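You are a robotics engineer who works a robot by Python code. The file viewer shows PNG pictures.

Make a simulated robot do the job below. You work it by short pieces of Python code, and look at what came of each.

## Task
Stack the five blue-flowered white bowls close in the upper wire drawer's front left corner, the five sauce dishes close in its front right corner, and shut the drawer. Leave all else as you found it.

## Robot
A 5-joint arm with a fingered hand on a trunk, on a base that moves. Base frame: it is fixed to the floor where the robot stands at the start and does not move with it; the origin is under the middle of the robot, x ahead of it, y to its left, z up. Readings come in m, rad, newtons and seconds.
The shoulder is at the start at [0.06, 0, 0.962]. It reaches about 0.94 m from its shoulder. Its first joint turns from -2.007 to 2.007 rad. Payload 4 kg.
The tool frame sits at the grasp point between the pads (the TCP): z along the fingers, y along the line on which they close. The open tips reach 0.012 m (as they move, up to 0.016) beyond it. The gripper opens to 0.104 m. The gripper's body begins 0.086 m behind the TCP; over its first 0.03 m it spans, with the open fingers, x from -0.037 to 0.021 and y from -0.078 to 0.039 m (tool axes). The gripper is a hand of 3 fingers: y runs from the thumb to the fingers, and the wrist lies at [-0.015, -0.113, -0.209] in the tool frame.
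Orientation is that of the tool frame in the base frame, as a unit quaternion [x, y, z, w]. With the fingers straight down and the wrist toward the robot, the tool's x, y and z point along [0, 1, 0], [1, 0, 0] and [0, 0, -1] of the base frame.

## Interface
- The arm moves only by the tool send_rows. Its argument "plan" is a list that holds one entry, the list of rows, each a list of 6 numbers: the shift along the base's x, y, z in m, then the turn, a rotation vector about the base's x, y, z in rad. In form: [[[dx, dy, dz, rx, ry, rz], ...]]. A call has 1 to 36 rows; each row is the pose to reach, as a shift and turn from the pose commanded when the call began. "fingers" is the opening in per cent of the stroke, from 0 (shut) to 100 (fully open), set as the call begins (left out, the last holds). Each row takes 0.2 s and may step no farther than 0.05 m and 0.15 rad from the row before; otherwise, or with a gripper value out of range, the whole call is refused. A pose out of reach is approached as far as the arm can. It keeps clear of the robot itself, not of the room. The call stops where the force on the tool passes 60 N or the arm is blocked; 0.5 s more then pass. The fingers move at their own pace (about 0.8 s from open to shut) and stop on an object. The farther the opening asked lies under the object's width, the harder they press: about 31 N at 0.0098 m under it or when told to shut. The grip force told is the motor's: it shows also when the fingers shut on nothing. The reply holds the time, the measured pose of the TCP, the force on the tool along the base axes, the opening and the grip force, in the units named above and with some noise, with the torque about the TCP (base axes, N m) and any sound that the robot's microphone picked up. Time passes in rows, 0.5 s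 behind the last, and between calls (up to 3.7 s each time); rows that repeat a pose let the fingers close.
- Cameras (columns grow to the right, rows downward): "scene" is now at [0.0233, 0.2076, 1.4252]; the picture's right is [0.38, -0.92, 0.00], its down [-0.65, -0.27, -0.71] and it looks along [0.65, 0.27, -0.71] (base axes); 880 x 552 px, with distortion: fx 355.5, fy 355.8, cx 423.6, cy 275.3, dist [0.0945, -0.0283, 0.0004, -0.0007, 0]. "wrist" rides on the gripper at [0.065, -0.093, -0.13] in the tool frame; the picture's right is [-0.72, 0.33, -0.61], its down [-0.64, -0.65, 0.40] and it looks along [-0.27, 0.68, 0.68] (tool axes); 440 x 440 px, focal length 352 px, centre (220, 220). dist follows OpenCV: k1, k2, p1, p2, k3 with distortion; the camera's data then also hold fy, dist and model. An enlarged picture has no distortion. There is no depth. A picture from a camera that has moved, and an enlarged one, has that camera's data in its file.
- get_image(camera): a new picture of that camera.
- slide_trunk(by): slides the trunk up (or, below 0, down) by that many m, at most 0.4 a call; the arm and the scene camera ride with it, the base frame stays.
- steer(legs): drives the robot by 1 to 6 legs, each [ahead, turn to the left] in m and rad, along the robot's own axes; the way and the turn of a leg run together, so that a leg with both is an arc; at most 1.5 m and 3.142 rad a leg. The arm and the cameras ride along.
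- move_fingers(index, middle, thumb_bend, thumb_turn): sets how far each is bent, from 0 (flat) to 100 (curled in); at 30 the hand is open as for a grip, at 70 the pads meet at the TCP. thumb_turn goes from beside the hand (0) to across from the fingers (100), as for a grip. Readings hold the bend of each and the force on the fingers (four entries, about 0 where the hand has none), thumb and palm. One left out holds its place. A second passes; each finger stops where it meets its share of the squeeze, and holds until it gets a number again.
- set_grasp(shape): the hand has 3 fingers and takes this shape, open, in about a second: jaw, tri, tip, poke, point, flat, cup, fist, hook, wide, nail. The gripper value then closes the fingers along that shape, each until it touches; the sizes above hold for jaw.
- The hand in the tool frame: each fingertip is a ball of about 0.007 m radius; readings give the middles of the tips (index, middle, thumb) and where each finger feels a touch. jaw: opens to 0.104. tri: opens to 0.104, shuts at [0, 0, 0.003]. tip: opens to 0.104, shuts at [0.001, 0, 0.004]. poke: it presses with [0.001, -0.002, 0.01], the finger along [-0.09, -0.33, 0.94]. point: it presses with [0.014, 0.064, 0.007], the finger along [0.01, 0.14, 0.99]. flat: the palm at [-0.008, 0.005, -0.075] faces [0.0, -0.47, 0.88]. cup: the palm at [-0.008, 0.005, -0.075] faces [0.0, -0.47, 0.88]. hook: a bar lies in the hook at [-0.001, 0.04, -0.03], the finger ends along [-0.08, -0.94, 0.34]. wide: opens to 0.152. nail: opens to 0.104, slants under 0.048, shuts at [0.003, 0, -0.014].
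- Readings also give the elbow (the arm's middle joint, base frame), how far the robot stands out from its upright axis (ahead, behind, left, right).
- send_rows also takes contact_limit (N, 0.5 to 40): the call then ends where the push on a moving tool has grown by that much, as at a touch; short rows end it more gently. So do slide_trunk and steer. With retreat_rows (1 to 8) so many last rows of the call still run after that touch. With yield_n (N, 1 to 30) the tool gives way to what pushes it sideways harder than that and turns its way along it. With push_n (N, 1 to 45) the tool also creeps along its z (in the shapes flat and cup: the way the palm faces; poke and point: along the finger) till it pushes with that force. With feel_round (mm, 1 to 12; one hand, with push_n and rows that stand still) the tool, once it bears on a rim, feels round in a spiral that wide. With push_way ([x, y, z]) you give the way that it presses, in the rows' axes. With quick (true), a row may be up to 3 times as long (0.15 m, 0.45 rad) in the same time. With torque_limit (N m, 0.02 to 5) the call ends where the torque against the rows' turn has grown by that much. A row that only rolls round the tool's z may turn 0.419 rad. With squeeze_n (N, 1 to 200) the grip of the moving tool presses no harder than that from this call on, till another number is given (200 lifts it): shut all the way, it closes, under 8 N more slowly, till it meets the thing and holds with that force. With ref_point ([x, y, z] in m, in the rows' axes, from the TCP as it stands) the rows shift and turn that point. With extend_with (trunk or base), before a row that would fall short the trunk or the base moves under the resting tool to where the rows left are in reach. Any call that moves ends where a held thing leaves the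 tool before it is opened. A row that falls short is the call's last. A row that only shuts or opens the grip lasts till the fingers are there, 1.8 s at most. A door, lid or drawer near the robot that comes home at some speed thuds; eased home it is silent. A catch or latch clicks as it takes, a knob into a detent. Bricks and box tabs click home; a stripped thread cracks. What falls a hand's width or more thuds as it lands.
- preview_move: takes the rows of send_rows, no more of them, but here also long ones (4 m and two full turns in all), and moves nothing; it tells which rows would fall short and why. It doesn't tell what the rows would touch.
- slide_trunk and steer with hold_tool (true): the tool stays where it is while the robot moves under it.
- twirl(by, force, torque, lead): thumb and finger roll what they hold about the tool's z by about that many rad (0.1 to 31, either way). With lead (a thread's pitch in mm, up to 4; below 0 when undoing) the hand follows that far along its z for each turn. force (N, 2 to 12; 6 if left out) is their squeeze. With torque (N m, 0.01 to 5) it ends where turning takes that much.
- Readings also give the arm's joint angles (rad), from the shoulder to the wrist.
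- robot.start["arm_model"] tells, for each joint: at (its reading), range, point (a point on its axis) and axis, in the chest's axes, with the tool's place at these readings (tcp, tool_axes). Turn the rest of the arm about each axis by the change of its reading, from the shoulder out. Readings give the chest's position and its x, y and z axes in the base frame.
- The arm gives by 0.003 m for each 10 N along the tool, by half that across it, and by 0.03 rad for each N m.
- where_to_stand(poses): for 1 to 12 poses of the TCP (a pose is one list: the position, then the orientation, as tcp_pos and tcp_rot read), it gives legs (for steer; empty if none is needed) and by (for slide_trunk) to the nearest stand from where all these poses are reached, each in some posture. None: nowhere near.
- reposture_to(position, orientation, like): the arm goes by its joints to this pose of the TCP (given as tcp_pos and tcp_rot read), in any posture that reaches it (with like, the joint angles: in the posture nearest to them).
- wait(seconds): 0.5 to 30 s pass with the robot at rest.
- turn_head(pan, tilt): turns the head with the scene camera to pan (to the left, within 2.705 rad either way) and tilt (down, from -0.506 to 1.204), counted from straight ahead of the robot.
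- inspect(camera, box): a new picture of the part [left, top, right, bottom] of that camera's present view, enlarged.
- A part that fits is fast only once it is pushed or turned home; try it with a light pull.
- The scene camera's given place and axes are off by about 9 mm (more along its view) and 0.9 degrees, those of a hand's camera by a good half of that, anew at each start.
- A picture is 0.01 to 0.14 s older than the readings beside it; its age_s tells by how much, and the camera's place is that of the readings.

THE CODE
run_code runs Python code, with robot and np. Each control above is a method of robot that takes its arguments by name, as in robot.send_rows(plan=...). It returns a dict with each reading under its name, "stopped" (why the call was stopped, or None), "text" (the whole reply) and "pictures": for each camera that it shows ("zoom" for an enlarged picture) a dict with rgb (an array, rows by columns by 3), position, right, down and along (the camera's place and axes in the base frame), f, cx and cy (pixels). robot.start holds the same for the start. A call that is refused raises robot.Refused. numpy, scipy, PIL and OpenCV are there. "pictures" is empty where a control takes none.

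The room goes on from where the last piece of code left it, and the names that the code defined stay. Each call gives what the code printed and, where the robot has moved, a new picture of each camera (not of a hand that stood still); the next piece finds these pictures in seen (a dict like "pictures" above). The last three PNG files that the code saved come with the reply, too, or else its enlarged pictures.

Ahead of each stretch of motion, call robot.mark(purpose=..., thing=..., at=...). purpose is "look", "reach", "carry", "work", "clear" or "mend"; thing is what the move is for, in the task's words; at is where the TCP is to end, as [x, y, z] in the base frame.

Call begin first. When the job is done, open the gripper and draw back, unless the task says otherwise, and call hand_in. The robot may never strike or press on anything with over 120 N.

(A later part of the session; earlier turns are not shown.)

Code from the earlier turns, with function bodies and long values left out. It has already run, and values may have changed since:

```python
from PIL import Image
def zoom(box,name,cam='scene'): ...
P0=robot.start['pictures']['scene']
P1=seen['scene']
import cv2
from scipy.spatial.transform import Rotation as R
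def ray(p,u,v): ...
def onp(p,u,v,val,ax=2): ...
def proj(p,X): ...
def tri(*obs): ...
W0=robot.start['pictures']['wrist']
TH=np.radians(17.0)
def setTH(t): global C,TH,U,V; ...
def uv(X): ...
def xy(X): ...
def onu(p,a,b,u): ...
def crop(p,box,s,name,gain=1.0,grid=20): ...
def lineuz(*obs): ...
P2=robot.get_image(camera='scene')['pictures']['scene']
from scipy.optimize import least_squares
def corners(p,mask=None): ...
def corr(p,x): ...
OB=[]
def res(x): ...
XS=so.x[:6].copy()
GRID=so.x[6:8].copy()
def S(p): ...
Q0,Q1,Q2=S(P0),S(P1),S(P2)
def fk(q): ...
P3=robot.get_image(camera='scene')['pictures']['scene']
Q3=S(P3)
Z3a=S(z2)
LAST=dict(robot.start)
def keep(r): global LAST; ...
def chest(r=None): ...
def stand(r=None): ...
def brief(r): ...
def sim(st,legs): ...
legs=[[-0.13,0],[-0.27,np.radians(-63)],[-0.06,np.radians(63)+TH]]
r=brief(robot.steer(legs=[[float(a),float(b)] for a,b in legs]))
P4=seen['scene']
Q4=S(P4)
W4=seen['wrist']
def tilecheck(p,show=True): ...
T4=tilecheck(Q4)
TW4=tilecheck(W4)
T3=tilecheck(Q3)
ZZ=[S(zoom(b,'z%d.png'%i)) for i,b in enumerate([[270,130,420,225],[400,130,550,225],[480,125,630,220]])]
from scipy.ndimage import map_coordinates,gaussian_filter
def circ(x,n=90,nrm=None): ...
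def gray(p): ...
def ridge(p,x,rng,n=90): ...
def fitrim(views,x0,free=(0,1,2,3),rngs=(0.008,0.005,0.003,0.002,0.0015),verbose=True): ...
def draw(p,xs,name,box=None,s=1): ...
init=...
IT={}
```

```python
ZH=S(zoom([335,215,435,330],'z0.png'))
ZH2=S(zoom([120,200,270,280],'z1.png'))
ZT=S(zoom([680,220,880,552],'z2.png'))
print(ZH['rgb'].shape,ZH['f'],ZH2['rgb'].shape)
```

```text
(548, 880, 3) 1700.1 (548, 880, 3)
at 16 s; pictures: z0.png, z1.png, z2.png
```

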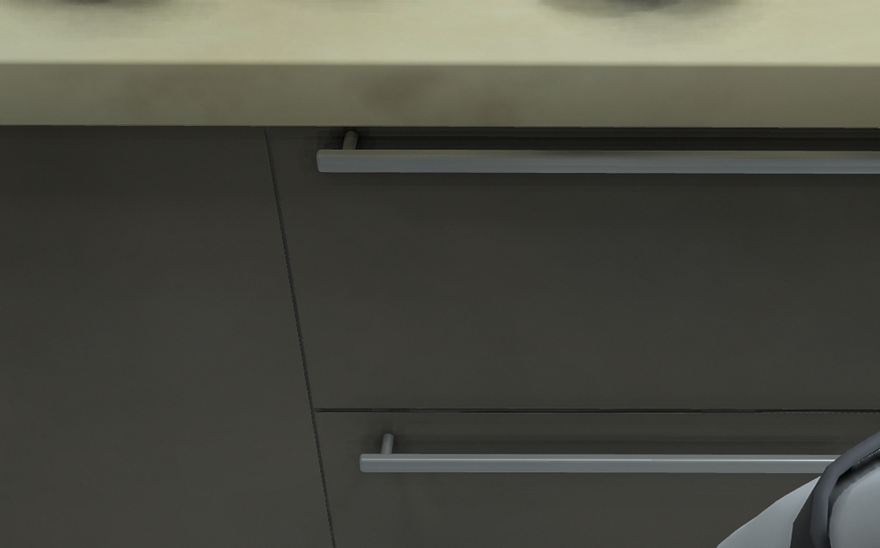

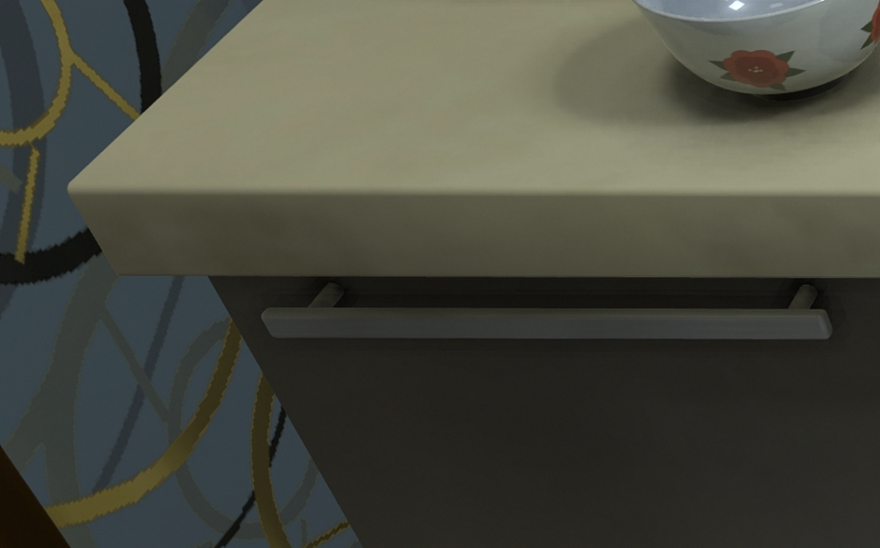

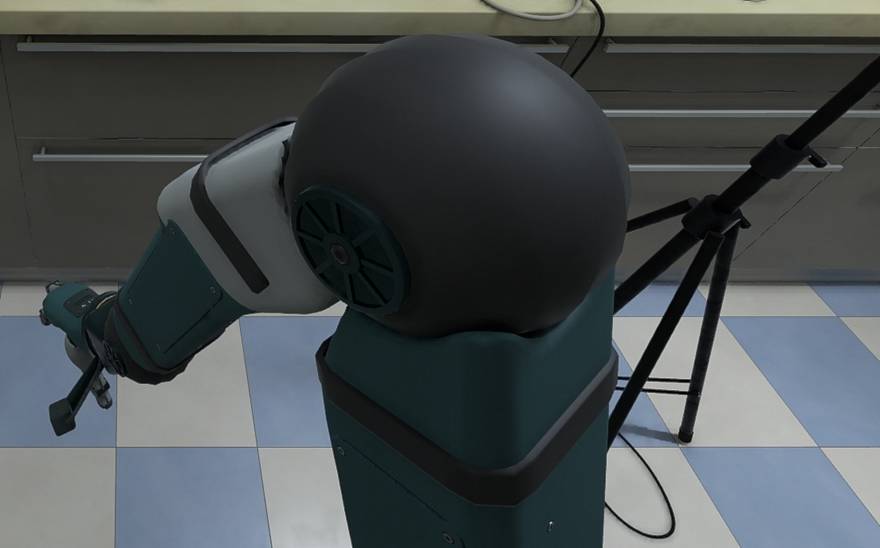

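```python
print('counter top edge',lineuz((ZH,440,64),(Q0,300,293.3),(Q0,400,301),(Q2,783,192)))
print('counter low edge',lineuz((ZH,440,126.5),(Q0,230,303.5),(Q0,400,315.5),(Q0,560,329)))
print('bar front-bottom',lineuz((ZH,440,172.5),(Q0,260,313),(Q0,400,323.5),(Q0,560,336.5)))
print('bar back-top',lineuz((ZH,440,150),(Q0,260,307.5),(Q0,400,317.5)))
print('seam',lineuz((ZH,440,410),(Q0,280,357.5),(Q0,400,366.5)))
print('seam corner',[uv(tri((ZH,314,410),(Q0,268,357))[0])])
print('lower post root',uv(tri((ZH,389,437),(Q0,289,364),(Q2,755.5,512))[0]))
print('lower bar',lineuz((ZH,440,463),(Q0,290,372),(Q0,400,381),(Q3,200,322)))
print('upper post root',onu(ZH,351,135,0.565))
print('hub',uv(tri((Q4,776,351),(Q1,487,372))[0]),uv(tri((Q4,820,314),(Q1,497,332),(Q3,539,104))[0]),'foot2',uv(onp(Q4,762,486,0.01)))
for z in (0.0,0.05,0.1,0.15): print('leg3',z,uv(onp(Q4,713,487,z)),uv(onp(Q1,508,465,z+.15)))
```

```text
counter top edge (array([0.5324, 0.875 ]), array([ 0.0016,  0.0006,  0.0017, -0.0038]))
counter low edge (array([0.5255, 0.833 ]), array([ 0.    , -0.0002, -0.0005,  0.0006]))
bar front-bottom (array([0.5387, 0.7883]), array([ 0.    , -0.0003,  0.0004, -0.0001]))
bar back-top (array([0.5443, 0.8015]), array([ 0.    ,  0.0001, -0.0001]))
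seam (array([0.5701, 0.5465]), array([ 0.    ,  0.0002, -0.0002]))
seam corner [array([0.5647, 0.6581, 0.5527])]
lower post root [0.5627 0.6057 0.5277]
lower bar (array([0.5487, 0.5164]), array([ 0.0024,  0.0032,  0.0043, -0.0098]))
upper post root [0.565  0.6062 0.7978]
hub [ 0.2695 -0.4332  0.6847] [ 0.2714 -0.4482  0.8155] foot2 [ 0.2064 -0.7544  0.01  ]
leg3 0.0 [ 0.202  -0.5916  0.    ] [ 0.1802 -0.5305  0.15  ]
leg3 0.05 [ 0.1842 -0.5556  0.05  ] [ 0.1752 -0.5056  0.2   ]
leg3 0.1 [ 0.1664 -0.5196  0.1   ] [ 0.1702 -0.4806  0.25  ]
leg3 0.15 [ 0.1486 -0.4836  0.15  ] [ 0.1652 -0.4556  0.3   ]
at 16 s; pictures: none, as the robot has not moved
```

```python
L1,L2=0.34134,0.35659
WR=np.array([-0.0151,-0.1134,-0.2093]);RAX=np.array([0,0.6018,0.7987])
R00=np.array([[0,-0.7987,0.6018],[1,0,0],[0,0.6018,0.7987]]);R00=R.from_matrix(R00)
TD=np.pi-np.arctan2(0.6018,0.7987)
def rot(psi,tilt,roll=0.):
    return R.from_euler('z',psi)*R.from_euler('y',TD-np.radians(tilt))*R.from_euler('z',np.radians(roll))*R00
def shoulder(ch=None):
    c,h=ch or chest();return c+0.06*np.array([np.cos(h),np.sin(h),0]),h
def pose(p,tilt,roll=0.,ch=None):
    "p in base frame -> rotation, joints"
    s,h=shoulder(ch);d=p-s;psi=np.arctan2(d[1],d[0])
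    w0=rot(0,tilt,roll).apply(WR)
    psi+=np.arcsin(np.clip(w0[1]/np.hypot(d[0],d[1]),-1,1))
    Rr=rot(psi,tilt,roll);w=p+Rr.apply(WR)-s
    a=w[0]*np.cos(psi)+w[1]*np.sin(psi);D=np.hypot(a,w[2])
    c4=(D*D-L1*L1-L2*L2)/(2*L1*L2);q4=np.arccos(np.clip(c4,-1,1))
    q2=np.arctan2(a,w[2])-np.arctan2(L2*np.sin(q4),L1+L2*np.cos(q4))
    q6=TD-np.radians(tilt)-q2-q4
    q1=-((psi-h+np.pi)%(2*np.pi)-np.pi)
    return Rr,dict(q=np.array([q1,q2,q4,q6]),D=D,psi=np.degrees(psi-TH),wrist=uv(w+s),elbow=uv(s+L1*np.array([np.sin(q2)*np.cos(psi),np.sin(q2)*np.sin(psi),np.cos(q2)])))
def curstate():
    q=LAST['joint angles'];return np.r_[uv(LAST['tcp_pos']),np.degrees(TD-q[1]-q[3]-q[5]),np.degrees(q[6])]
def mkrows(states):
    p0=np.array(LAST['tcp_pos']);R0=R.from_quat(LAST['tcp_rot']);rows=[]
    for s in states:
        p=xy(s[:3]);Rr,_=pose(p,s[3],s[4]);rows.append([float(v) for v in np.r_[p-p0,(Rr*R0.inv()).as_rotvec()]])
    return rows
def path(wps,step=0.04,astep=0.12,rnd=0.05,ease=(2,3),start=None):
    "way points (u,v,z,tilt,roll); rounded corners, eased ends -> states, one a row"
    W=[curstate() if start is None else np.array(start,float)]+[np.array(list(w)+[0]*(5-len(w)),float) for w in wps]
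    pts=[W[0]]
    for i in range(1,len(W)-1):
        a,b,c=W[i-1:i+2];la=np.linalg.norm((b-a)[:3]);lb=np.linalg.norm((c-b)[:3])
        A=b+(a-b)*min(0.5,rnd/max(la,1e-6));B=b+(c-b)*min(0.5,rnd/max(lb,1e-6))
        pts+=list(np.linspace(pts[-1],A,20)[1:]);pts+=[(1-t)**2*A+2*t*(1-t)*b+t*t*B for t in np.linspace(0,1,14)[1:]]
    pts+=list(np.linspace(pts[-1],W[-1],20)[1:]);pts=np.array(pts)
    Rs=R.concatenate([pose(xy(s[:3]),s[3],s[4])[0] for s in pts])
    ds=np.maximum(np.linalg.norm(np.diff(pts[:,:3],axis=0),axis=1)/step,(Rs[1:]*Rs[:-1].inv()).magnitude()/astep)+1e-9
    s=np.r_[0,np.cumsum(ds)]
    for n in range(1,200):
        k=np.arange(n);w=np.minimum(1,np.minimum((k+1)/(ease[0]+1),(n-k)/(ease[1]+1)))
        if w.sum()>=s[-1]: break
    t=np.cumsum(w)/w.sum()*s[-1]
    return np.stack([np.interp(t,s,pts[:,j]) for j in range(5)],1)
def go(wps,step=0.04,astep=0.12,rnd=0.05,ease=(2,3),hold=0,dry=False,**kw):
    st=path(wps,step,astep,rnd,ease)
    st=np.vstack([st]+[st[-1:]]*hold)
    if dry:
        print(len(st),'rows');print(robot.preview_move(plan=[mkrows(st[np.unique(np.linspace(0,len(st)-1,min(36,len(st))).astype(int))])])['text']);return st
    assert len(st)<=36,len(st)
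    return brief(robot.send_rows(plan=[mkrows(st)],**kw))
def mark(purpose,thing,at): robot.mark(purpose=purpose,thing=thing,at=[float(v) for v in xy(at[:3])])
print(curstate());Rr,inf=pose(np.array(LAST['tcp_pos']),*curstate()[3:]);print(inf,(Rr*R.from_quat(LAST['tcp_rot']).inv()).as_rotvec())
c,h=chest()
for dz in (0,-0.1,-0.15):
    for u in (0.546,0.27,0.22): print(dz,u,pose(xy([u,0.282,0.792]),88,0,(c+[0,0,dz],h))[1])
```

```text
[ 0.031   0.4985  0.7442 -0.1219  0.4011]
{'q': array([-0.6063,  0.3798,  2.342 , -0.2239]), 'D': np.float64(0.27200294136001907), 'psi': np.float64(34.70302356255347), 'wrist': array([-0.0532,  0.4215,  0.9537]), 'elbow': array([-0.1727,  0.3388,  1.2793])} [-0.0023  0.0015  0.0006]
0 0.546 {'q': array([-0.0008,  1.7024,  0.5751, -1.3175]), 'D': np.float64(0.6692906015228437), 'psi': np.float64(0.012210278181649985), 'wrist': array([0.3329, 0.2669, 0.686 ]), 'elbow': array([0.0617, 0.2668, 0.9175])}
0 0.27 {'q': array([-0.0009,  1.3334,  1.8031, -2.1765]), 'D': np.float64(0.4331699469093674), 'psi': np.float64(0.01837442666489737), 'wrist': array([0.0569, 0.2668, 0.686 ]), 'elbow': array([0.0551, 0.2668, 1.0426])}
0 0.22 {'q': array([-0.001 ,  1.3436,  1.9358, -2.3194]), 'D': np.float64(0.39595181519167516), 'psi': np.float64(0.020224014582926168), 'wrist': array([0.0069, 0.2668, 0.686 ]), 'elbow': array([0.0559, 0.2668, 1.0392])}
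-0.1 0.546 {'q': array([-0.0008,  1.4129,  0.859 , -1.3119]), 'D': np.float64(0.6345743599153558), 'psi': np.float64(0.012210278181649985), 'wrist': array([0.3329, 0.2669, 0.686 ]), 'elbow': array([0.0604, 0.2668, 0.916 ])}
-0.1 0.27 {'q': array([-0.0009,  1.023 ,  2.    , -2.063 ]), 'D': np.float64(0.3773207016327593), 'psi': np.float64(0.01837442666489737), 'wrist': array([0.0569, 0.2668, 0.686 ]), 'elbow': array([0.0147, 0.2668, 1.0401])}
-0.1 0.22 {'q': array([-0.001 ,  1.0146,  2.1447, -2.1993]), 'D': np.float64(0.33393494715102234), 'psi': np.float64(0.020224014582926168), 'wrist': array([0.0069, 0.2668, 0.686 ]), 'elbow': array([0.0132, 0.2668, 1.0425])}
-0.15 0.546 {'q': array([-0.0008,  1.2948,  0.9384, -1.2733]), 'D': np.float64(0.6225367240168007), 'psi': np.float64(0.012210278181649985), 'wrist': array([0.3329, 0.2669, 0.686 ]), 'elbow': array([0.0517, 0.2668, 0.9053])}
-0.15 0.27 {'q': array([-0.0009,  0.8613,  2.0695, -1.9708]), 'D': np.float64(0.35670473275276926), 'psi': np.float64(0.01837442666489737), 'wrist': array([0.0569, 0.2668, 0.686 ]), 'elbow': array([-0.0177,  0.2668,  1.0347])}
-0.15 0.22 {'q': array([-0.001 ,  0.8355,  2.2206, -2.0962]), 'D': np.float64(0.3104511288694935), 'psi': np.float64(0.020224014582926168), 'wrist': array([0.0069, 0.2668, 0.686 ]), 'elbow': array([-0.0236,  0.2668,  1.0413])}
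at 16 s; pictures: none, as the robot has not moved
```

```python
_pose=pose
def pose(p,tilt,roll=0.,ch=None):
    Rr,inf=_pose(p,tilt,roll,ch);inf['q']=inf['q']+[0,-0.109,0.217,-0.108];return Rr,inf
c,h=chest()
for u in (0.546,0.226): print(pose(xy([u,0.282,0.792]),87,0,(c+[0,0,-0.25],h))[1])
mark('reach','the upper wire drawer handle',[0.546,0.282,0.792])
brief(robot.slide_trunk(by=-0.25))
wp=[[0.30,0.32,0.74,65],[0.40,0.282,0.792,87],[0.485,0.282,0.792,87]]
st=go(wp,dry=True,step=0.045,astep=0.13)
print(np.array([pose(xy(s[:3]),s[3],s[4])[1]['q'] for s in st[::2]]))
```

```text
{'q': array([-0.0008,  0.9738,  1.2427, -1.2391]), 'D': np.float64(0.6081865226475877), 'psi': np.float64(0.012210278181649985), 'wrist': array([0.3311, 0.2669, 0.6897]), 'elbow': array([0.0248, 0.2668, 0.8723])}
{'q': array([-0.001 ,  0.3471,  2.5069, -1.8765]), 'D': np.float64(0.2886542345461105), 'psi': np.float64(0.01998263803928825), 'wrist': array([0.0111, 0.2668, 0.6897]), 'elbow': array([-0.1264,  0.2668,  1.0188])}
t 19.5 stop None | tcp uvz [0.0301 0.498  0.4942] tilt 0.3 F [ 0.2 -0.1 -0.4] T [ 0.01 -0.01  0.03] w 0.1038 g 0.1 ff [0.0, 0.0, 0.0, 0.0, 0.0, 0.0] q [-0.607, 0.274, 0.0, 2.557, 0.0, -0.335, 0.005] stand [-0.3385  0.266   0.7136 -0.0296]
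17 rows
would fall short: row 2, 3, 4, 5, 6, 7, 8, 9, 10 (row 2: joint 3 at its end (1 is at the shoulder); short by 0.025 m and 0.087 rad; another posture of the arm reaches the last pose; with extend_with the robot looks for a place from which the rows are in reach)
fingertips at the last pose, as now bent (base frame): [[0.384, 0.421, 0.85], [0.39, 0.405, 0.851], [0.379, 0.413, 0.733]]
[[-0.5815  0.2576  2.5695 -0.3668]
 [-0.4658  0.1791  2.6115 -0.5121]
 [-0.3403  0.1375  2.6181 -0.7031]
 [-0.231   0.1581  2.5738 -0.9134]
 [-0.1377  0.2327  2.4727 -1.1276]
 [-0.0639  0.3626  2.3012 -1.3333]
 [-0.0171  0.5645  2.0277 -1.515 ]
 [-0.0018  0.7485  1.6964 -1.4675]
 [-0.0018  0.8228  1.5478 -1.3931]]
at 20 s; pictures: scene, wrist
```

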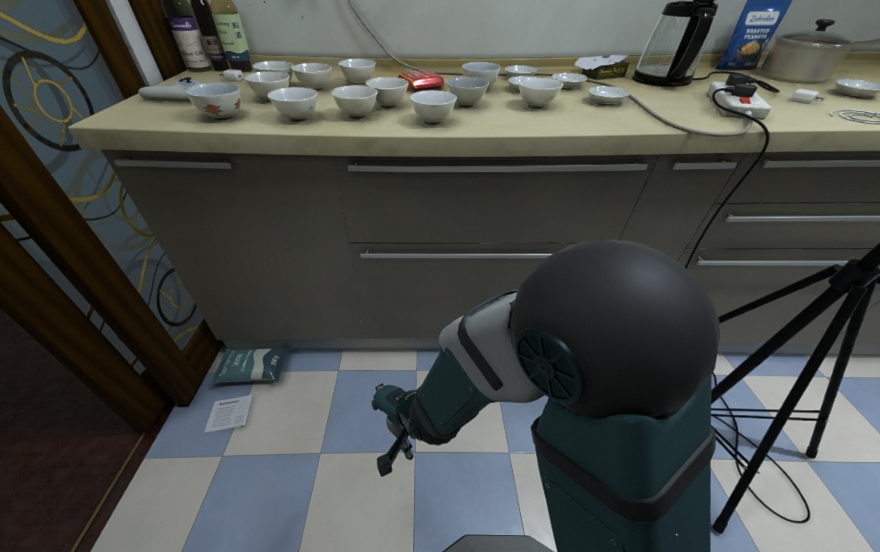

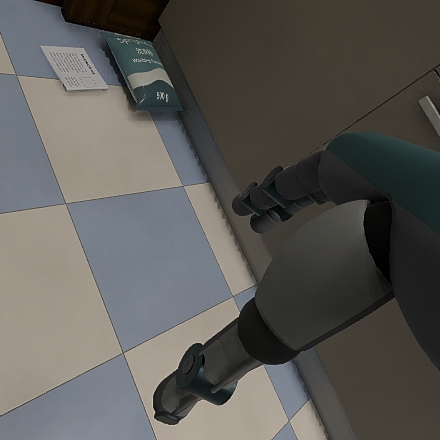

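```python
P5=seen['scene'];Q5=S(P5);W5=seen['wrist']
T5=tilecheck(Q5);TW5=tilecheck(W5)
print('foot3',uv(onp(Q5,719,528,0.01)),'foot2',uv(onp(Q5,812,454,0.01)),'cord',uv(onp(Q5,806,521,0)))
for z in (0.2,0.3,0.4,0.6): print('base front',z,uv(onp(Q5,465,535,z))-stand()[:3]*[1,1,0],uv(onp(Q5,530,536,z))-stand()[:3]*[1,1,0])
ZL=S(zoom([330,90,470,180],'z0.png'));ZR=S(zoom([560,80,700,180],'z1.png'))
```

```text
[[337.946  370.1795  -0.       3.      -0.0009   0.0006]
 [416.2265 369.8575  -0.       2.      -0.0013  -0.0003]
 [824.1109 376.0157   0.      -3.       0.0007   0.0024]
 [412.5067 448.7342  -1.       2.       0.0079   0.0074]
 [508.6865 452.3321  -1.       1.      -0.0009   0.0006]
 [319.907  452.8248  -1.       3.      -0.0009   0.0003]
 [221.9399 455.5955  -1.       4.      -0.0011   0.0002]
 [807.1426 460.8504  -1.      -2.      -0.0014  -0.0014]]
[[ 16.1323  74.5933  -1.       4.       0.0061  -0.0042]
 [131.3781  90.2642  -0.       4.      -0.0228  -0.0143]
 [182.6683 185.7953   0.       3.       0.0061   0.0013]
 [ 65.3609 203.2051  -1.       3.       0.0075  -0.0004]
 [232.5517 296.2269   0.       2.       0.0089   0.0025]
 [122.799  352.5001  -1.       2.       0.0094   0.0016]
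 [288.6546 420.425    0.       1.       0.0117   0.0026]]
foot3 [ 0.0114 -0.3601  0.01  ] foot2 [ 0.2102 -0.7595  0.01  ] cord [ 0.0353 -0.6114  0.    ]
base front 0.2 [0.2729 0.0747 0.2   ] [ 0.2729 -0.0705  0.2   ]
base front 0.3 [0.2483 0.0847 0.3   ] [ 0.2482 -0.0457  0.3   ]
base front 0.4 [0.2237 0.0948 0.4   ] [ 0.2236 -0.0209  0.4   ]
base front 0.6 [0.1744 0.115  0.6   ] [0.1744 0.0288 0.6   ]
at 20 s; pictures: z0.png, z1.png
```

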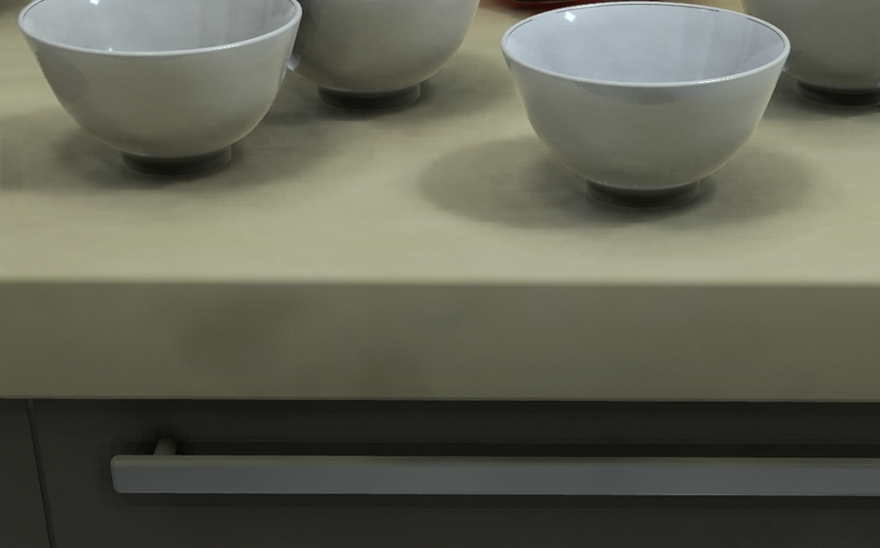

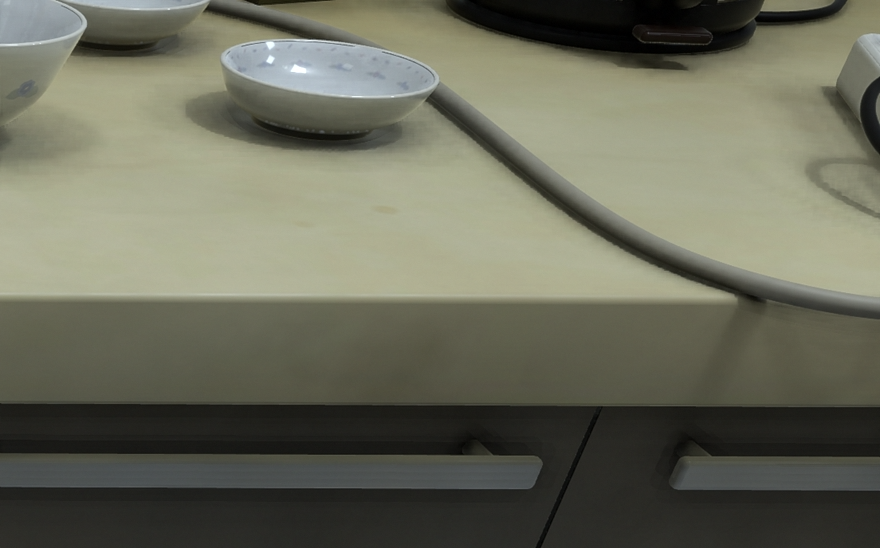

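```python
print('counter top edge',lineuz((ZL,440,282),(ZH,440,64),(Q0,300,293.3),(Q0,400,301)))
print('counter low edge',lineuz((ZL,440,400),(ZH,440,126.5),(Q0,230,303.5),(Q0,400,315.5),(Q0,560,329)))
print('bar front-bottom',lineuz((ZL,440,494),(ZH,440,172.5),(Q0,260,313),(Q0,400,323.5),(Q0,560,336.5)))
print('bar back-top',lineuz((ZL,440,456),(ZH,440,150),(Q0,260,307.5),(Q0,400,317.5)))
print('post',uv(tri((ZL,167,446),(ZH,351,135))[0]),onu(ZL,167,446,0.567),onu(ZL,30,402,0.567),onu(ZR,600,407,0.567))
WOB=[(W4,t) for t in TW4]+[(W5,t) for t in TW5 if abs(t[4])<0.02]
def resw(x):
    r=[]
    for p,t in WOB: r+=list((proj(corr(p,x),xy(np.r_[GRID+t[2:4]*0.2994+[-0.0005,0.0004],0]))[0]-t[:2])/0.4)
    return np.r_[r,x[:3]/0.008,x[3:]/0.004]
sw=least_squares(resw,np.zeros(6));XW=sw.x.copy();print(XW,np.degrees(XW[:3]),(sw.fun[:-6]*.4).round(1))
def Wc(p): return corr(p,XW)
print('bar front-bottom',lineuz((ZL,440,494),(ZH,440,172.5),(Q0,400,323.5),(Wc(W0),247,1),(Wc(W0),342,132)))
print('counter low edge',lineuz((ZL,440,400),(ZH,440,126.5),(Q0,400,315.5),(Wc(W0),339,1),(Wc(W0),439,144)))
wp=[[0.17,0.43,0.58,18],[0.32,0.31,0.75,62],[0.41,0.282,0.792,87],[0.485,0.282,0.792,87]]
st=path(wp,step=0.045,astep=0.13);print(len(st),np.array([pose(xy(s[:3]),s[3],s[4])[1]['q'] for s in st]).max(0))
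assert max(pose(xy(s[:3]),s[3],s[4])[1]['q'][2] for s in st)<2.566
r=go(wp,step=0.045,astep=0.13,fingers=29)
print(r['fingertips'],r['bend'])
```

```text
counter top edge (array([0.5296, 0.8762]), array([-0.0006,  0.001 , -0.0007,  0.0003]))
counter low edge (array([0.5251, 0.8335]), array([-0.0001,  0.0002, -0.0002, -0.0005,  0.0006]))
bar front-bottom (array([0.538 , 0.7892]), array([-0.0002,  0.0003, -0.0004,  0.0004, -0.0001]))
bar back-top (array([0.5433, 0.8027]), array([-0.0002,  0.0004,  0.    , -0.0002]))
post [0.5678 0.6066 0.7957] [0.567  0.6063 0.7961] [0.567  0.6592 0.8144] [ 0.567  -0.1414  0.8153]
[-0.0056 -0.0011  0.0028 -0.0033 -0.0015 -0.0094] [-0.3207 -0.0603  0.1607] [ 0.7  0.8  0.7  0.9  0.3  0.5  0.7  0.7  0.1  0.1 -0.3 -1.2  0.1 -0.4 -0.  -0.3 -0.4 -0.2 -0.4 -0.1 -1.1 -0.4]
bar front-bottom (array([0.5328, 0.7941]), array([ 0.0021,  0.0011, -0.0009, -0.0006, -0.0018]))
counter low edge (array([0.5213, 0.8373]), array([ 0.0019,  0.001 , -0.0012, -0.0007, -0.0012]))
18 [-0.0018  0.8228  2.5556 -0.3485]
t 23.5 stop None | tcp uvz [0.486  0.2824 0.7922] tilt 87.1 F [ 0.9 -0.4 -0.7] T [0.02 0.04 0.01] w 0.0294 g 0.0 ff [0.0, 0.1, 0.0, 0.1, 0.0, 0.1] q [-0.002, 0.822, 0.0, 1.546, 0.0, -1.396, -0.005] stand [-0.3385  0.266   0.7136 -0.0296]
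   >> joints allow a turn about the tool's z of: [0.0, 0.0]
[[0.0061, 0.0214, 0.0043], [-0.0109, 0.0212, 0.0026], [-0.0003, -0.0223, 0.0024]] [58.0, 59.0, 60.0, 100.0]
at 23 s; pictures: scene, wrist
```

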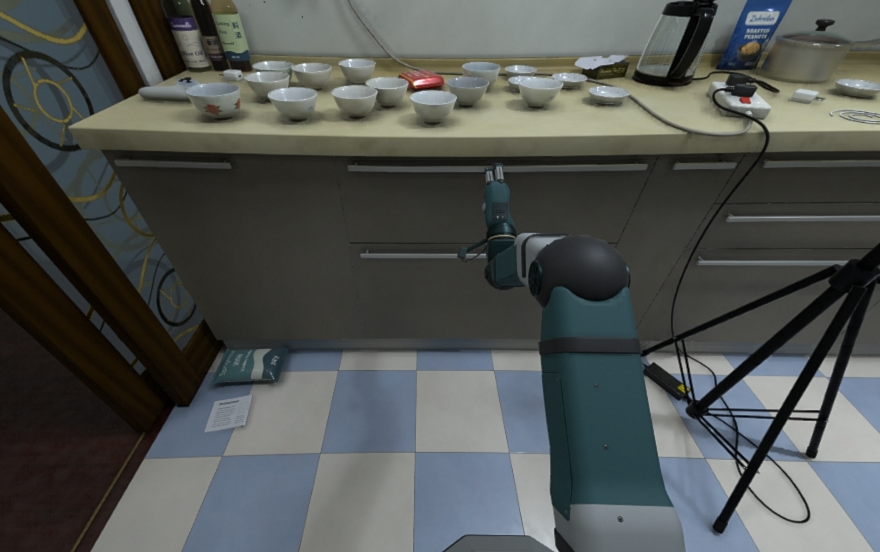

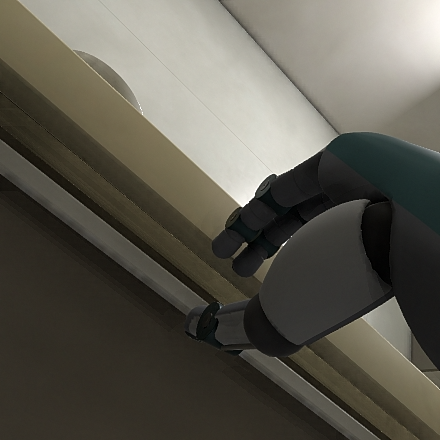

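```python
def tips(r=None):
    r=r or LAST
    return np.array(r['tcp_pos'])+R.from_quat(r['tcp_rot']).apply(np.array(r['fingertips']))
def over(p,name,pts=(),lines=(),s=1,gain=1.,rad=0.007):
    a=np.clip(p['rgb'].astype(float)*gain,0,255).astype(np.uint8)
    if s!=1: a=cv2.resize(a,None,fx=s,fy=s,interpolation=cv2.INTER_CUBIC)
    f=lambda q:(int(round((q[0]+.5)*s-.5)),int(round((q[1]+.5)*s-.5)))
    for X in pts:
        q=proj(p,X)[0];d=(X-p['position'])@p['along'];cv2.circle(a,f(q),int(rad*p['f']/d*s),(255,0,0),1)
    for A,B in lines:
        X=np.linspace(xy(A),xy(B),40);X=X[(X-p['position'])@p['along']>0.02]
        for q in proj(p,X):
            if abs(q).max()<5000: cv2.circle(a,f(q),1,(0,255,0),-1)
    Image.fromarray(a).save(name)
W6=seen['wrist'];R6=dict(LAST)
Z6=S(zoom([440,140,560,230],'z.png'))
ln=[([u,0.1,z],[u,0.5,z]) for u,z in((0.538,0.7892),(0.5433,0.8027),(0.526,0.834),(0.528,0.876))]
over(Z6,'a.png',tips(),ln,gain=1.5);over(Wc(W6),'b.png',tips(),ln,s=2,gain=1.8);over(W6,'c.png',tips(),ln,s=2,gain=1.8)
```

```text
at 23 s; pictures: a.png, b.png, c.png
```

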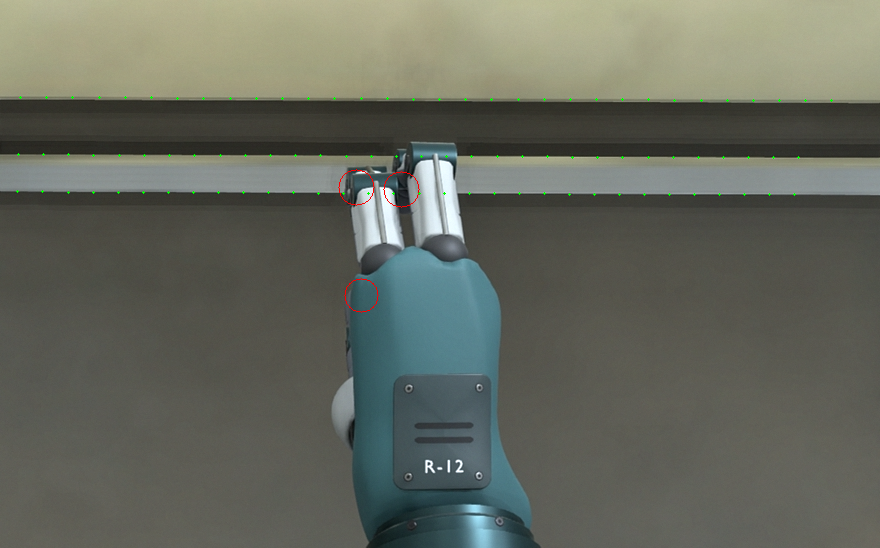

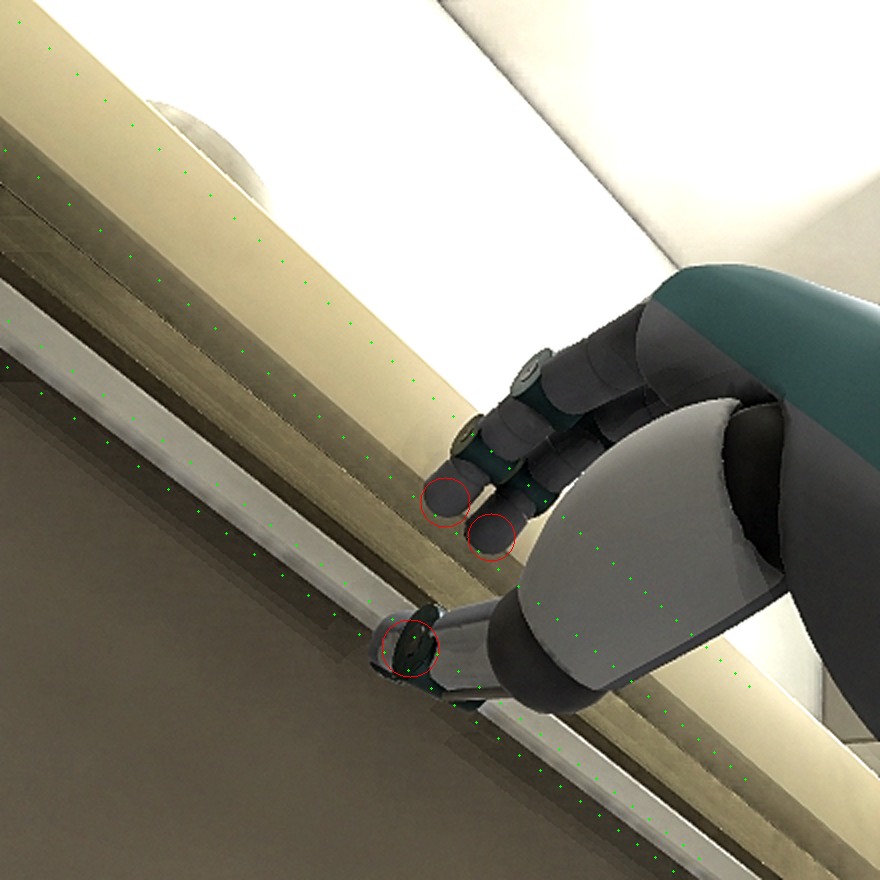

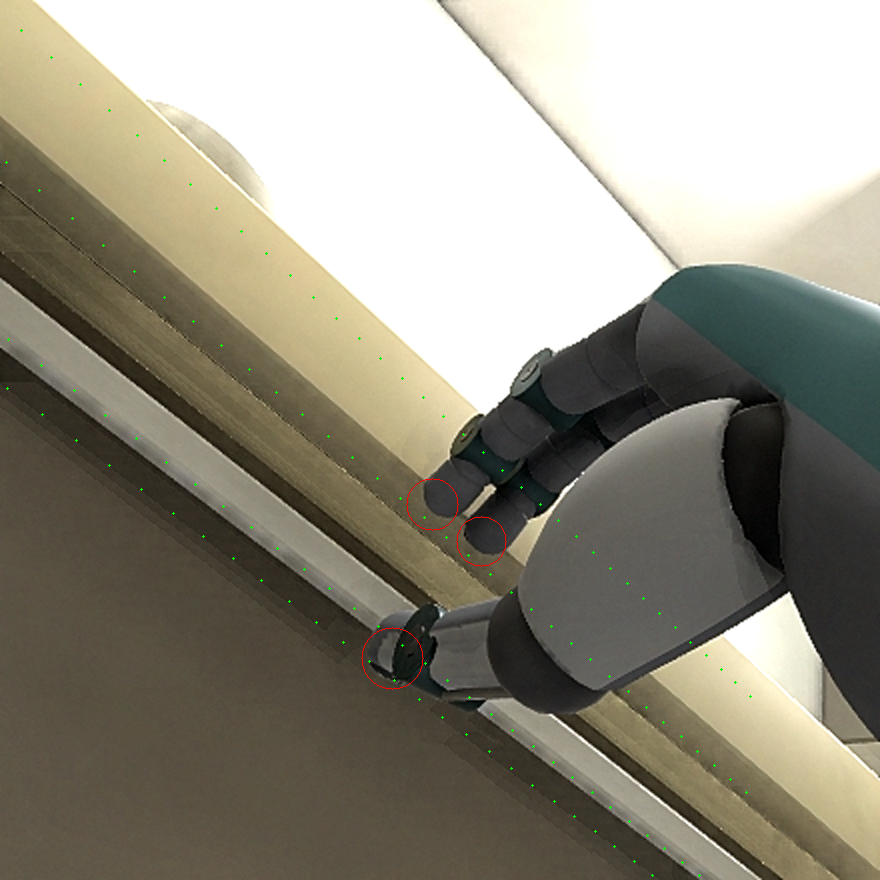

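```python
crop(W6,(160,150,320,370),4,'a.png',2.0,10)
def edgepts(p,A,B,rng,sign,n=14,ok=None):
    "sub-pixel step edge near the projected line A-B (uv frame)"
    X=np.linspace(xy(A),xy(B),n);pp=proj(p,X);t=pp[-1]-pp[0];t/=np.linalg.norm(t);nn=np.array([t[1],-t[0]]);g=gray(p);out=[]
    s=np.arange(rng[0],rng[1],0.1)
    for q in pp:
        if not(8<q[0]<g.shape[1]-8 and 8<q[1]<g.shape[0]-8) or (ok and not ok(q)): continue
        v=sum(map_coordinates(g,[q[1]+s*nn[1]+k*t[1],q[0]+s*nn[0]+k*t[0]],order=3,mode='nearest') for k in(-2,0,2))
        d=np.gradient(v)*sign;i=d.argmax();out.append(q+s[i]*nn)
    return np.array(out)
crop(W6,(0,0,220,260),4,'b.png',2.2,20)
```

```text
at 23 s; pictures: a.png, b.png
```

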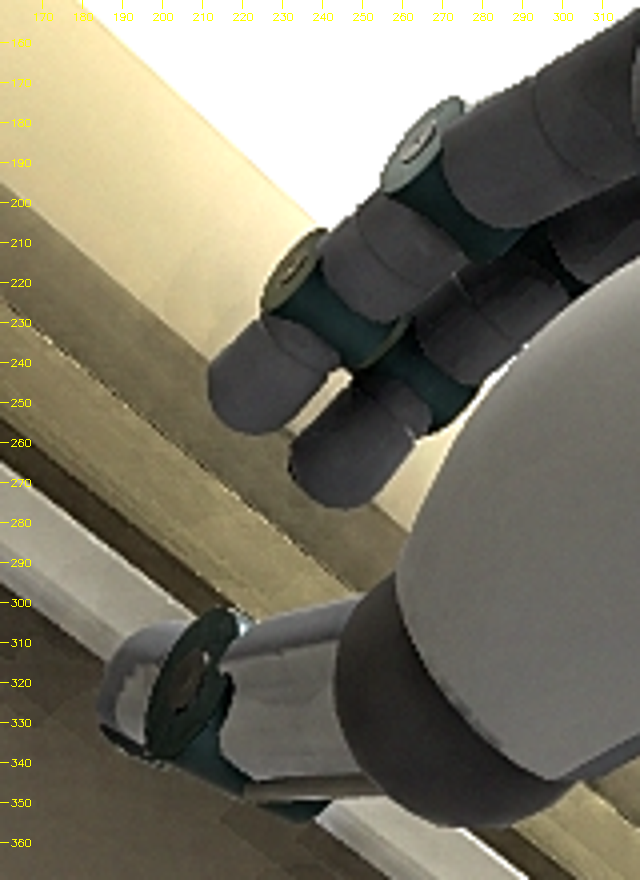

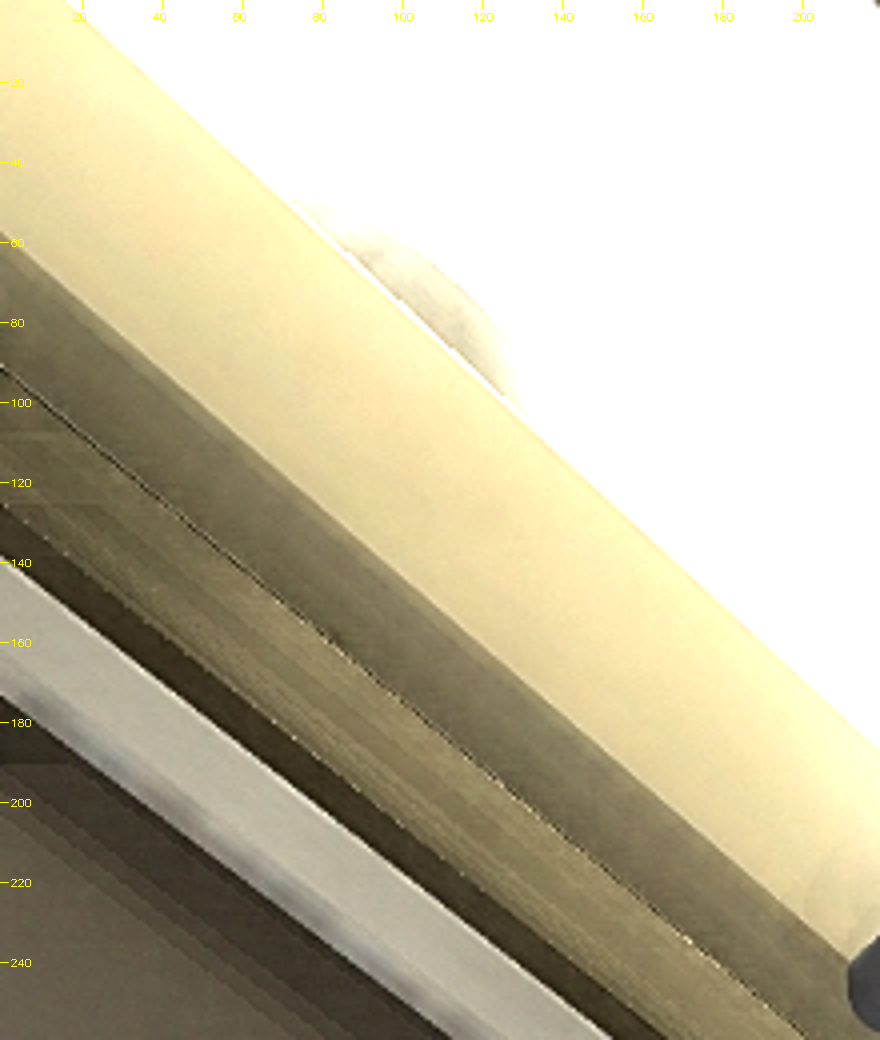

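```python
TOB=[((Q0,Q1,Q2)[k],c,ij) for k,c,ij in OB]
for Q,T in((Q4,T4),(Q3,T3),(Q5,T5)):
    TOB+=[(Q,t[:2],t[2:4]) for t in T if np.abs(t[4:]).max()<0.003]
LOBS=[('CT',ZL,440,282,1.5),('CT',ZH,440,64,1.2),('CT',Q0,300,293.3,.7),('CL',ZL,440,400,.8),('CL',ZH,440,126.5,.7),('CL',Q0,230,303.5,.5),('CL',Q0,400,315.5,.5),('CL',Q0,560,329,.5),
('FB',ZL,440,494,.8),('FB',ZH,440,172.5,.7),('FB',Q0,260,313,.5),('FB',Q0,400,323.5,.5),('FB',Q0,560,336.5,.5),('BT',ZL,440,456,.8),('BT',ZH,440,150,.7),('BT',Q0,260,307.5,.6),('BT',Q0,400,317.5,.6)]
WOBS=[('CT',W6,18,1,2),('CT',W6,219,186.5,2),('CL',W6,0,57.5,1),('CL',W6,211,239,1),('CL',W0,339,1,1),('CL',W0,439,144,1),('FB',W0,247,1,1),('FB',W0,342,132,1),('BT',W0,278,1,1),('BT',W0,369,130,1),('FT',W6,0,138.5,1),('FT',W6,152,259,1),('BB',W6,0,173,1),('BB',W6,112,259,1)]
tp6=tips(R6)
def rall(x):
    ds,dw=x[:6],x[6:12];g0=x[12:14];t=x[14];ts=x[15];ub,zb,hd,hh,uc,zl,zt=x[16:23]
    Cm=np.array([[np.cos(t),np.sin(t),0],[-np.sin(t),np.cos(t),0],[0,0,1]])
    Ls=dict(CT=(uc+0.001,zt-0.001),CL=(uc,zl),FB=(ub-hd,zb-hh),BT=(ub+hd,zb+hh),FT=(ub-hd,zb+hh),BB=(ub+hd,zb-hh))
    cache={}
    def cc(p,d):
        if id(p) not in cache: cache[id(p)]=corr(p,d)
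        return cache[id(p)]
    r=[]
    for p,c,ij in TOB: r+=list((proj(cc(p,ds),Cm.T@np.r_[g0+ij*ts,0])[0]-c)/0.3)
    for p,tt in WOB: r+=list((proj(cc(p,dw),Cm.T@np.r_[g0+tt[2:4]*ts,0])[0]-tt[:2])/0.8)
    for obs,d in((LOBS,ds),(WOBS,dw)):
        for nm,p,a,b,sg in obs:
            o,dd=ray(cc(p,d),a,b);o=Cm@o;dd=Cm@dd;n=np.array([-dd[2],dd[0]]);n/=np.linalg.norm(n);e=np.array(Ls[nm])-o[[0,2]]
            r.append((n@e)/np.hypot(sg*np.linalg.norm(e)/p['f'],0.0006))
    r+=list((proj(cc(W6,dw),tp6[:2])-[[223.5,246],[243.5,264.5]]).ravel()/1.5)
    return np.r_[r,(XS+ds)[:3]/0.012,(XS+ds)[3:]/[0.005,0.005,0.009],dw[:3]/0.007,dw[3:]/[0.003,0.003,0.006],(ts-0.3)/0.0005]
sa=least_squares(rall,np.r_[np.zeros(6),XW,GRID,TH,0.2994,0.54,0.796,0.004,0.007,0.526,0.834,0.876],loss='soft_l1',x_scale=0.001)
sd=np.sqrt(np.diag(np.linalg.inv(sa.jac.T@sa.jac)))
print('scene',XS+sa.x[:6],sd[:6]);print('wrist',sa.x[6:12],sd[6:12]);print('grid',sa.x[12:16],np.degrees(sa.x[14]));print('geo',sa.x[16:],sd[16:])
print(sa.fun[2*len(TOB):].round(1))
Rt=R.from_quat(R6['tcp_rot']);Wq=corr(W6,sa.x[6:12])
for nm,a in dict(DIP=(232.5,217),PIP=(264,185.5),thIP=(206,320)).items():
    o,d=ray(Wq,*a);o=Rt.inv().apply(o-R6['tcp_pos']);d=Rt.inv().apply(d)
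    print(nm,[o+d*(x-o[0])/d[0] for x in(0.004,0.008,0.012)])
```

```text
scene [-0.0154  0.0031 -0.004  -0.0002  0.0035 -0.006 ] [0.0004 0.0004 0.0003 0.0006 0.0007 0.0006]
wrist [-0.0014 -0.0001  0.0028 -0.0039  0.0019 -0.0095] [0.0014 0.0016 0.002  0.001  0.0007 0.0011]
grid [ 0.4955 -0.1392  0.3013  0.2999] 17.26399398467528
geo [0.5396 0.7989 0.0027 0.0067 0.5234 0.8367 0.8819] [0.0008 0.0006 0.0011 0.0007 0.0008 0.0007 0.0009]
[ 0.8  1.1  0.6  0.9  0.3  0.9  0.6  1.   0.4  0.8 -0.3 -2.1  0.1 -0.7 -0.1 -1.1 -0.4 -0.5 -0.4 -0.6 -1.  -0.3  0.   0.3 -1.9  0.4  0.1 -0.5 -0.7  0.3  0.2
  0.4 -0.4  0.2 -0.2  0.   0.4 -0.1 -0.2  0.3 -0.1 -0.1 -0.7  0.4 -0.1  0.2 -1.  -0.1 -0.2  0.2 -0.1 -0.   0.1 -0.5  0.2  1.7 -0.3 -1.3  0.3 -0.3 -0.   0.7
 -0.7 -0.2 -0.   0.4 -1.3  0.6 -1.6 -0.2]
DIP [array([0.004 , 0.0547, 0.0138]), array([0.008 , 0.0451, 0.0048]), array([ 0.012 ,  0.0354, -0.0042])]
PIP [array([ 0.004 ,  0.0702, -0.0098]), array([ 0.008 ,  0.0596, -0.0174]), array([ 0.012,  0.049, -0.025])]
thIP [array([ 0.004 , -0.0285, -0.0071]), array([ 0.008 , -0.0331, -0.0149]), array([ 0.012 , -0.0377, -0.0226])]
at 23 s; pictures: none, as the robot has not moved
```

```python
DS=sa.x[:6].copy();XS0=XS.copy();XS=XS+DS;XW=sa.x[6:12].copy();GRID=sa.x[12:14].copy();setTH(sa.x[14])
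Q0,Q1,Q2,Q3,Q4,Q5=[S(p) for p in(P0,P1,P2,P3,P4,P5)]
Z3a,ZL,ZR,ZH,Z6=[corr(p,DS) for p in(Z3a,ZL,ZR,ZH,Z6)];ZZ=[corr(p,DS) for p in ZZ]
Rt=R.from_quat(R6['tcp_rot'])
def intool(p,a,b,r=R6):
    Rt=R.from_quat(r['tcp_rot']);o,d=ray(p,a,b);return Rt.inv().apply(o-r['tcp_pos']),Rt.inv().apply(d)
for nm,(a,b,x) in dict(iDIP=(365,167,.006),iPIP=(377,173,.006),mDIP=(408,148,-.011),mPIP=(433,143,-.013)).items():
    o,d=intool(Z6,a,b);print(nm,'top',[(o+d*(z-o[2])/d[2]).round(4) for z in((-0.008,) if 'D' in nm else (-0.03,))])
bar=np.array([0.5396,0.7989])
def clear(p,tz,ty,chain):
    p=np.radians(p);ez=np.array([np.cos(p),np.sin(p)]);ey=np.array([-np.sin(p),np.cos(p)])
    T=bar-tz*ez-ty*ey;best=1
    for (a,b) in zip(chain[:-1],chain[1:]):
        for t in np.linspace(0,1,20):
            y,z,r=np.array(a)*(1-t)+np.array(b)*t;X=T+y*ey+z*ez
            best=min(best,np.hypot(max(0.5234-X[0],0),max(0.8367-X[1],0))-r)
    return round(best,4),T
op=[(0.0213,0.003,0.007),(0.038,-0.011,0.008),(0.047,-0.032,0.009)];cl=[(0.013,0.003,0.007),(0.031,-0.009,0.008),(0.043,-0.029,0.009)]
for p in(0,10,15,20,25): print(p,[(tz,clear(p,tz,0.003,op)[0],clear(p,tz,0.0,cl)[0]) for tz in(0.002,-0.001,-0.004)])
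c,h=chest()
for dz in(0,-0.12,-0.16):
    for u in(0.543,0.223): print(dz,u,pose(xy([u,0.282,0.797]),110,0,(c+[0,0,dz],h))[1])
```

```text
iDIP top [array([ 0.0059,  0.0361, -0.008 ])]
iPIP top [array([ 0.0053,  0.0425, -0.03  ])]
mDIP top [array([-0.0095,  0.0435, -0.008 ])]
mPIP top [array([-0.0139,  0.0538, -0.03  ])]
0 [(0.002, np.float64(-0.0068), np.float64(-0.0051)), (-0.001, np.float64(-0.0079), np.float64(-0.0068)), (-0.004, np.float64(-0.0084), np.float64(-0.0082))]
10 [(0.002, np.float64(-0.0018), np.float64(0.0004)), (-0.001, np.float64(-0.0032), np.float64(-0.0012)), (-0.004, np.float64(-0.0045), np.float64(-0.0029))]
15 [(0.002, np.float64(0.0011), np.float64(0.0029)), (-0.001, np.float64(-0.001), np.float64(0.0013)), (-0.004, np.float64(-0.0024), np.float64(-0.0004))]
20 [(0.002, np.float64(0.0042), np.float64(0.0053)), (-0.001, np.float64(0.0018), np.float64(0.0035)), (-0.004, np.float64(-0.0003), np.float64(0.0019))]
25 [(0.002, np.float64(0.0071), np.float64(0.0079)), (-0.001, np.float64(0.0047), np.float64(0.0057)), (-0.004, np.float64(0.0023), np.float64(0.0039))]
0 0.543 {'q': array([-0.0022,  1.3144,  0.7829, -1.5212]), 'D': np.float64(0.670193358873058), 'psi': np.float64(0.0536798101070944), 'wrist': array([0.3851, 0.2668, 0.6189]), 'elbow': array([0.0593, 0.2664, 0.7637])}
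0 0.223 {'q': array([-0.0028,  0.6587,  2.2878, -2.3705]), 'D': np.float64(0.35629983178301383), 'psi': np.float64(0.08794171274875347), 'wrist': array([0.0651, 0.2667, 0.6189]), 'elbow': array([-0.0413,  0.2665,  0.9592])}
-0.12 0.543 {'q': array([-0.0022,  1.1032,  0.8439, -1.3711]), 'D': np.float64(0.6639428500034527), 'psi': np.float64(0.0536798101070944), 'wrist': array([0.3851, 0.2668, 0.6189]), 'elbow': array([0.0413, 0.2664, 0.7134])}
-0.12 0.223 {'q': array([-0.0028,  0.2947,  2.3273, -2.046 ]), 'D': np.float64(0.34439880940816225), 'psi': np.float64(0.08794171274875347), 'wrist': array([0.0651, 0.2667, 0.6189]), 'elbow': array([-0.1442,  0.2663,  0.9075])}
-0.16 0.543 {'q': array([-0.0022,  1.0565,  0.8181, -1.2985]), 'D': np.float64(0.6666636568278583), 'psi': np.float64(0.0536798101070944), 'wrist': array([0.3851, 0.2668, 0.6189]), 'elbow': array([0.0353, 0.2664, 0.6882])}
-0.16 0.223 {'q': array([-0.0028,  0.1897,  2.3101, -1.9238]), 'D': np.float64(0.34961530742538277), 'psi': np.float64(0.08794171274875347), 'wrist': array([0.0651, 0.2667, 0.6189]), 'elbow': array([-0.1779,  0.2663,  0.8798])}
at 23 s; pictures: none, as the robot has not moved
```

```python
mark('reach','the upper wire drawer handle',[0.5415,0.282,0.7965])
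brief(robot.slide_trunk(by=-0.18,hold_tool=True))
T=clear(22,-0.001,0.003,op)[1];print(T)
ez=np.array([np.cos(np.radians(22)),np.sin(np.radians(22))]);A=T-0.028*ez
r=go([[A[0]-0.012,0.282,A[1]-0.003,112],[A[0],0.282,A[1],112]],step=0.02,astep=0.1)
r=go([[T[0],0.282,T[1],112]],step=0.006,ease=(0,1),contact_limit=6)
W7=robot.get_image(camera='wrist')['pictures']['wrist']
ln=[([u,0.1,z],[u,0.5,z]) for u,z in((0.537,0.8056),(0.5423,0.7922),(0.5234,0.8367))]
over(Wc(W7),'b.png',tips(),ln,s=2,gain=1.8)
```

```text
t 26.7 stop None | tcp uvz [0.4849 0.283  0.794 ] tilt 87.1 F [-1.   0.   0.8] T [ 0.05 -0.01  0.01] w 0.0294 g 0.1 ff [0.1, 0.0, 0.0, 0.1, 0.0, 0.0] q [-0.003, 0.553, 0.0, 1.445, 0.0, -1.023, -0.005] stand [-0.3371  0.266   0.5337 -0.0703]
[0.5417 0.7965]
t 28.6 stop None | tcp uvz [0.5167 0.2812 0.7846] tilt 111.9 F [-0.7 -0.6  0.1] T [ 0.   -0.03  0.02] w 0.0294 g 0.1 ff [0.0, 0.0, 0.1, 0.1, 0.0, 0.0] q [0.0, 0.956, 0.0, 1.0, 0.0, -1.412, 0.003] stand [-0.3371  0.266   0.5337 -0.0703]
   >> joints allow a turn about the tool's z of: [0.0, 0.0]
t 30.3 stop None | tcp uvz [0.541  0.2827 0.7973] tilt 111.9 F [-0.3 -0.5 -0.7] T [ 0.02 -0.01  0.01] w 0.0294 g 0.1 ff [0.0, 0.0, 0.0, 0.0, 0.0, 0.0] q [-0.002, 1.056, 0.0, 0.775, 0.0, -1.288, 0.002] stand [-0.3371  0.266   0.5337 -0.0703]
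   >> joints allow a turn about the tool's z of: [0.0, 0.0]
at 30 s; pictures: scene, wrist, b.png
```

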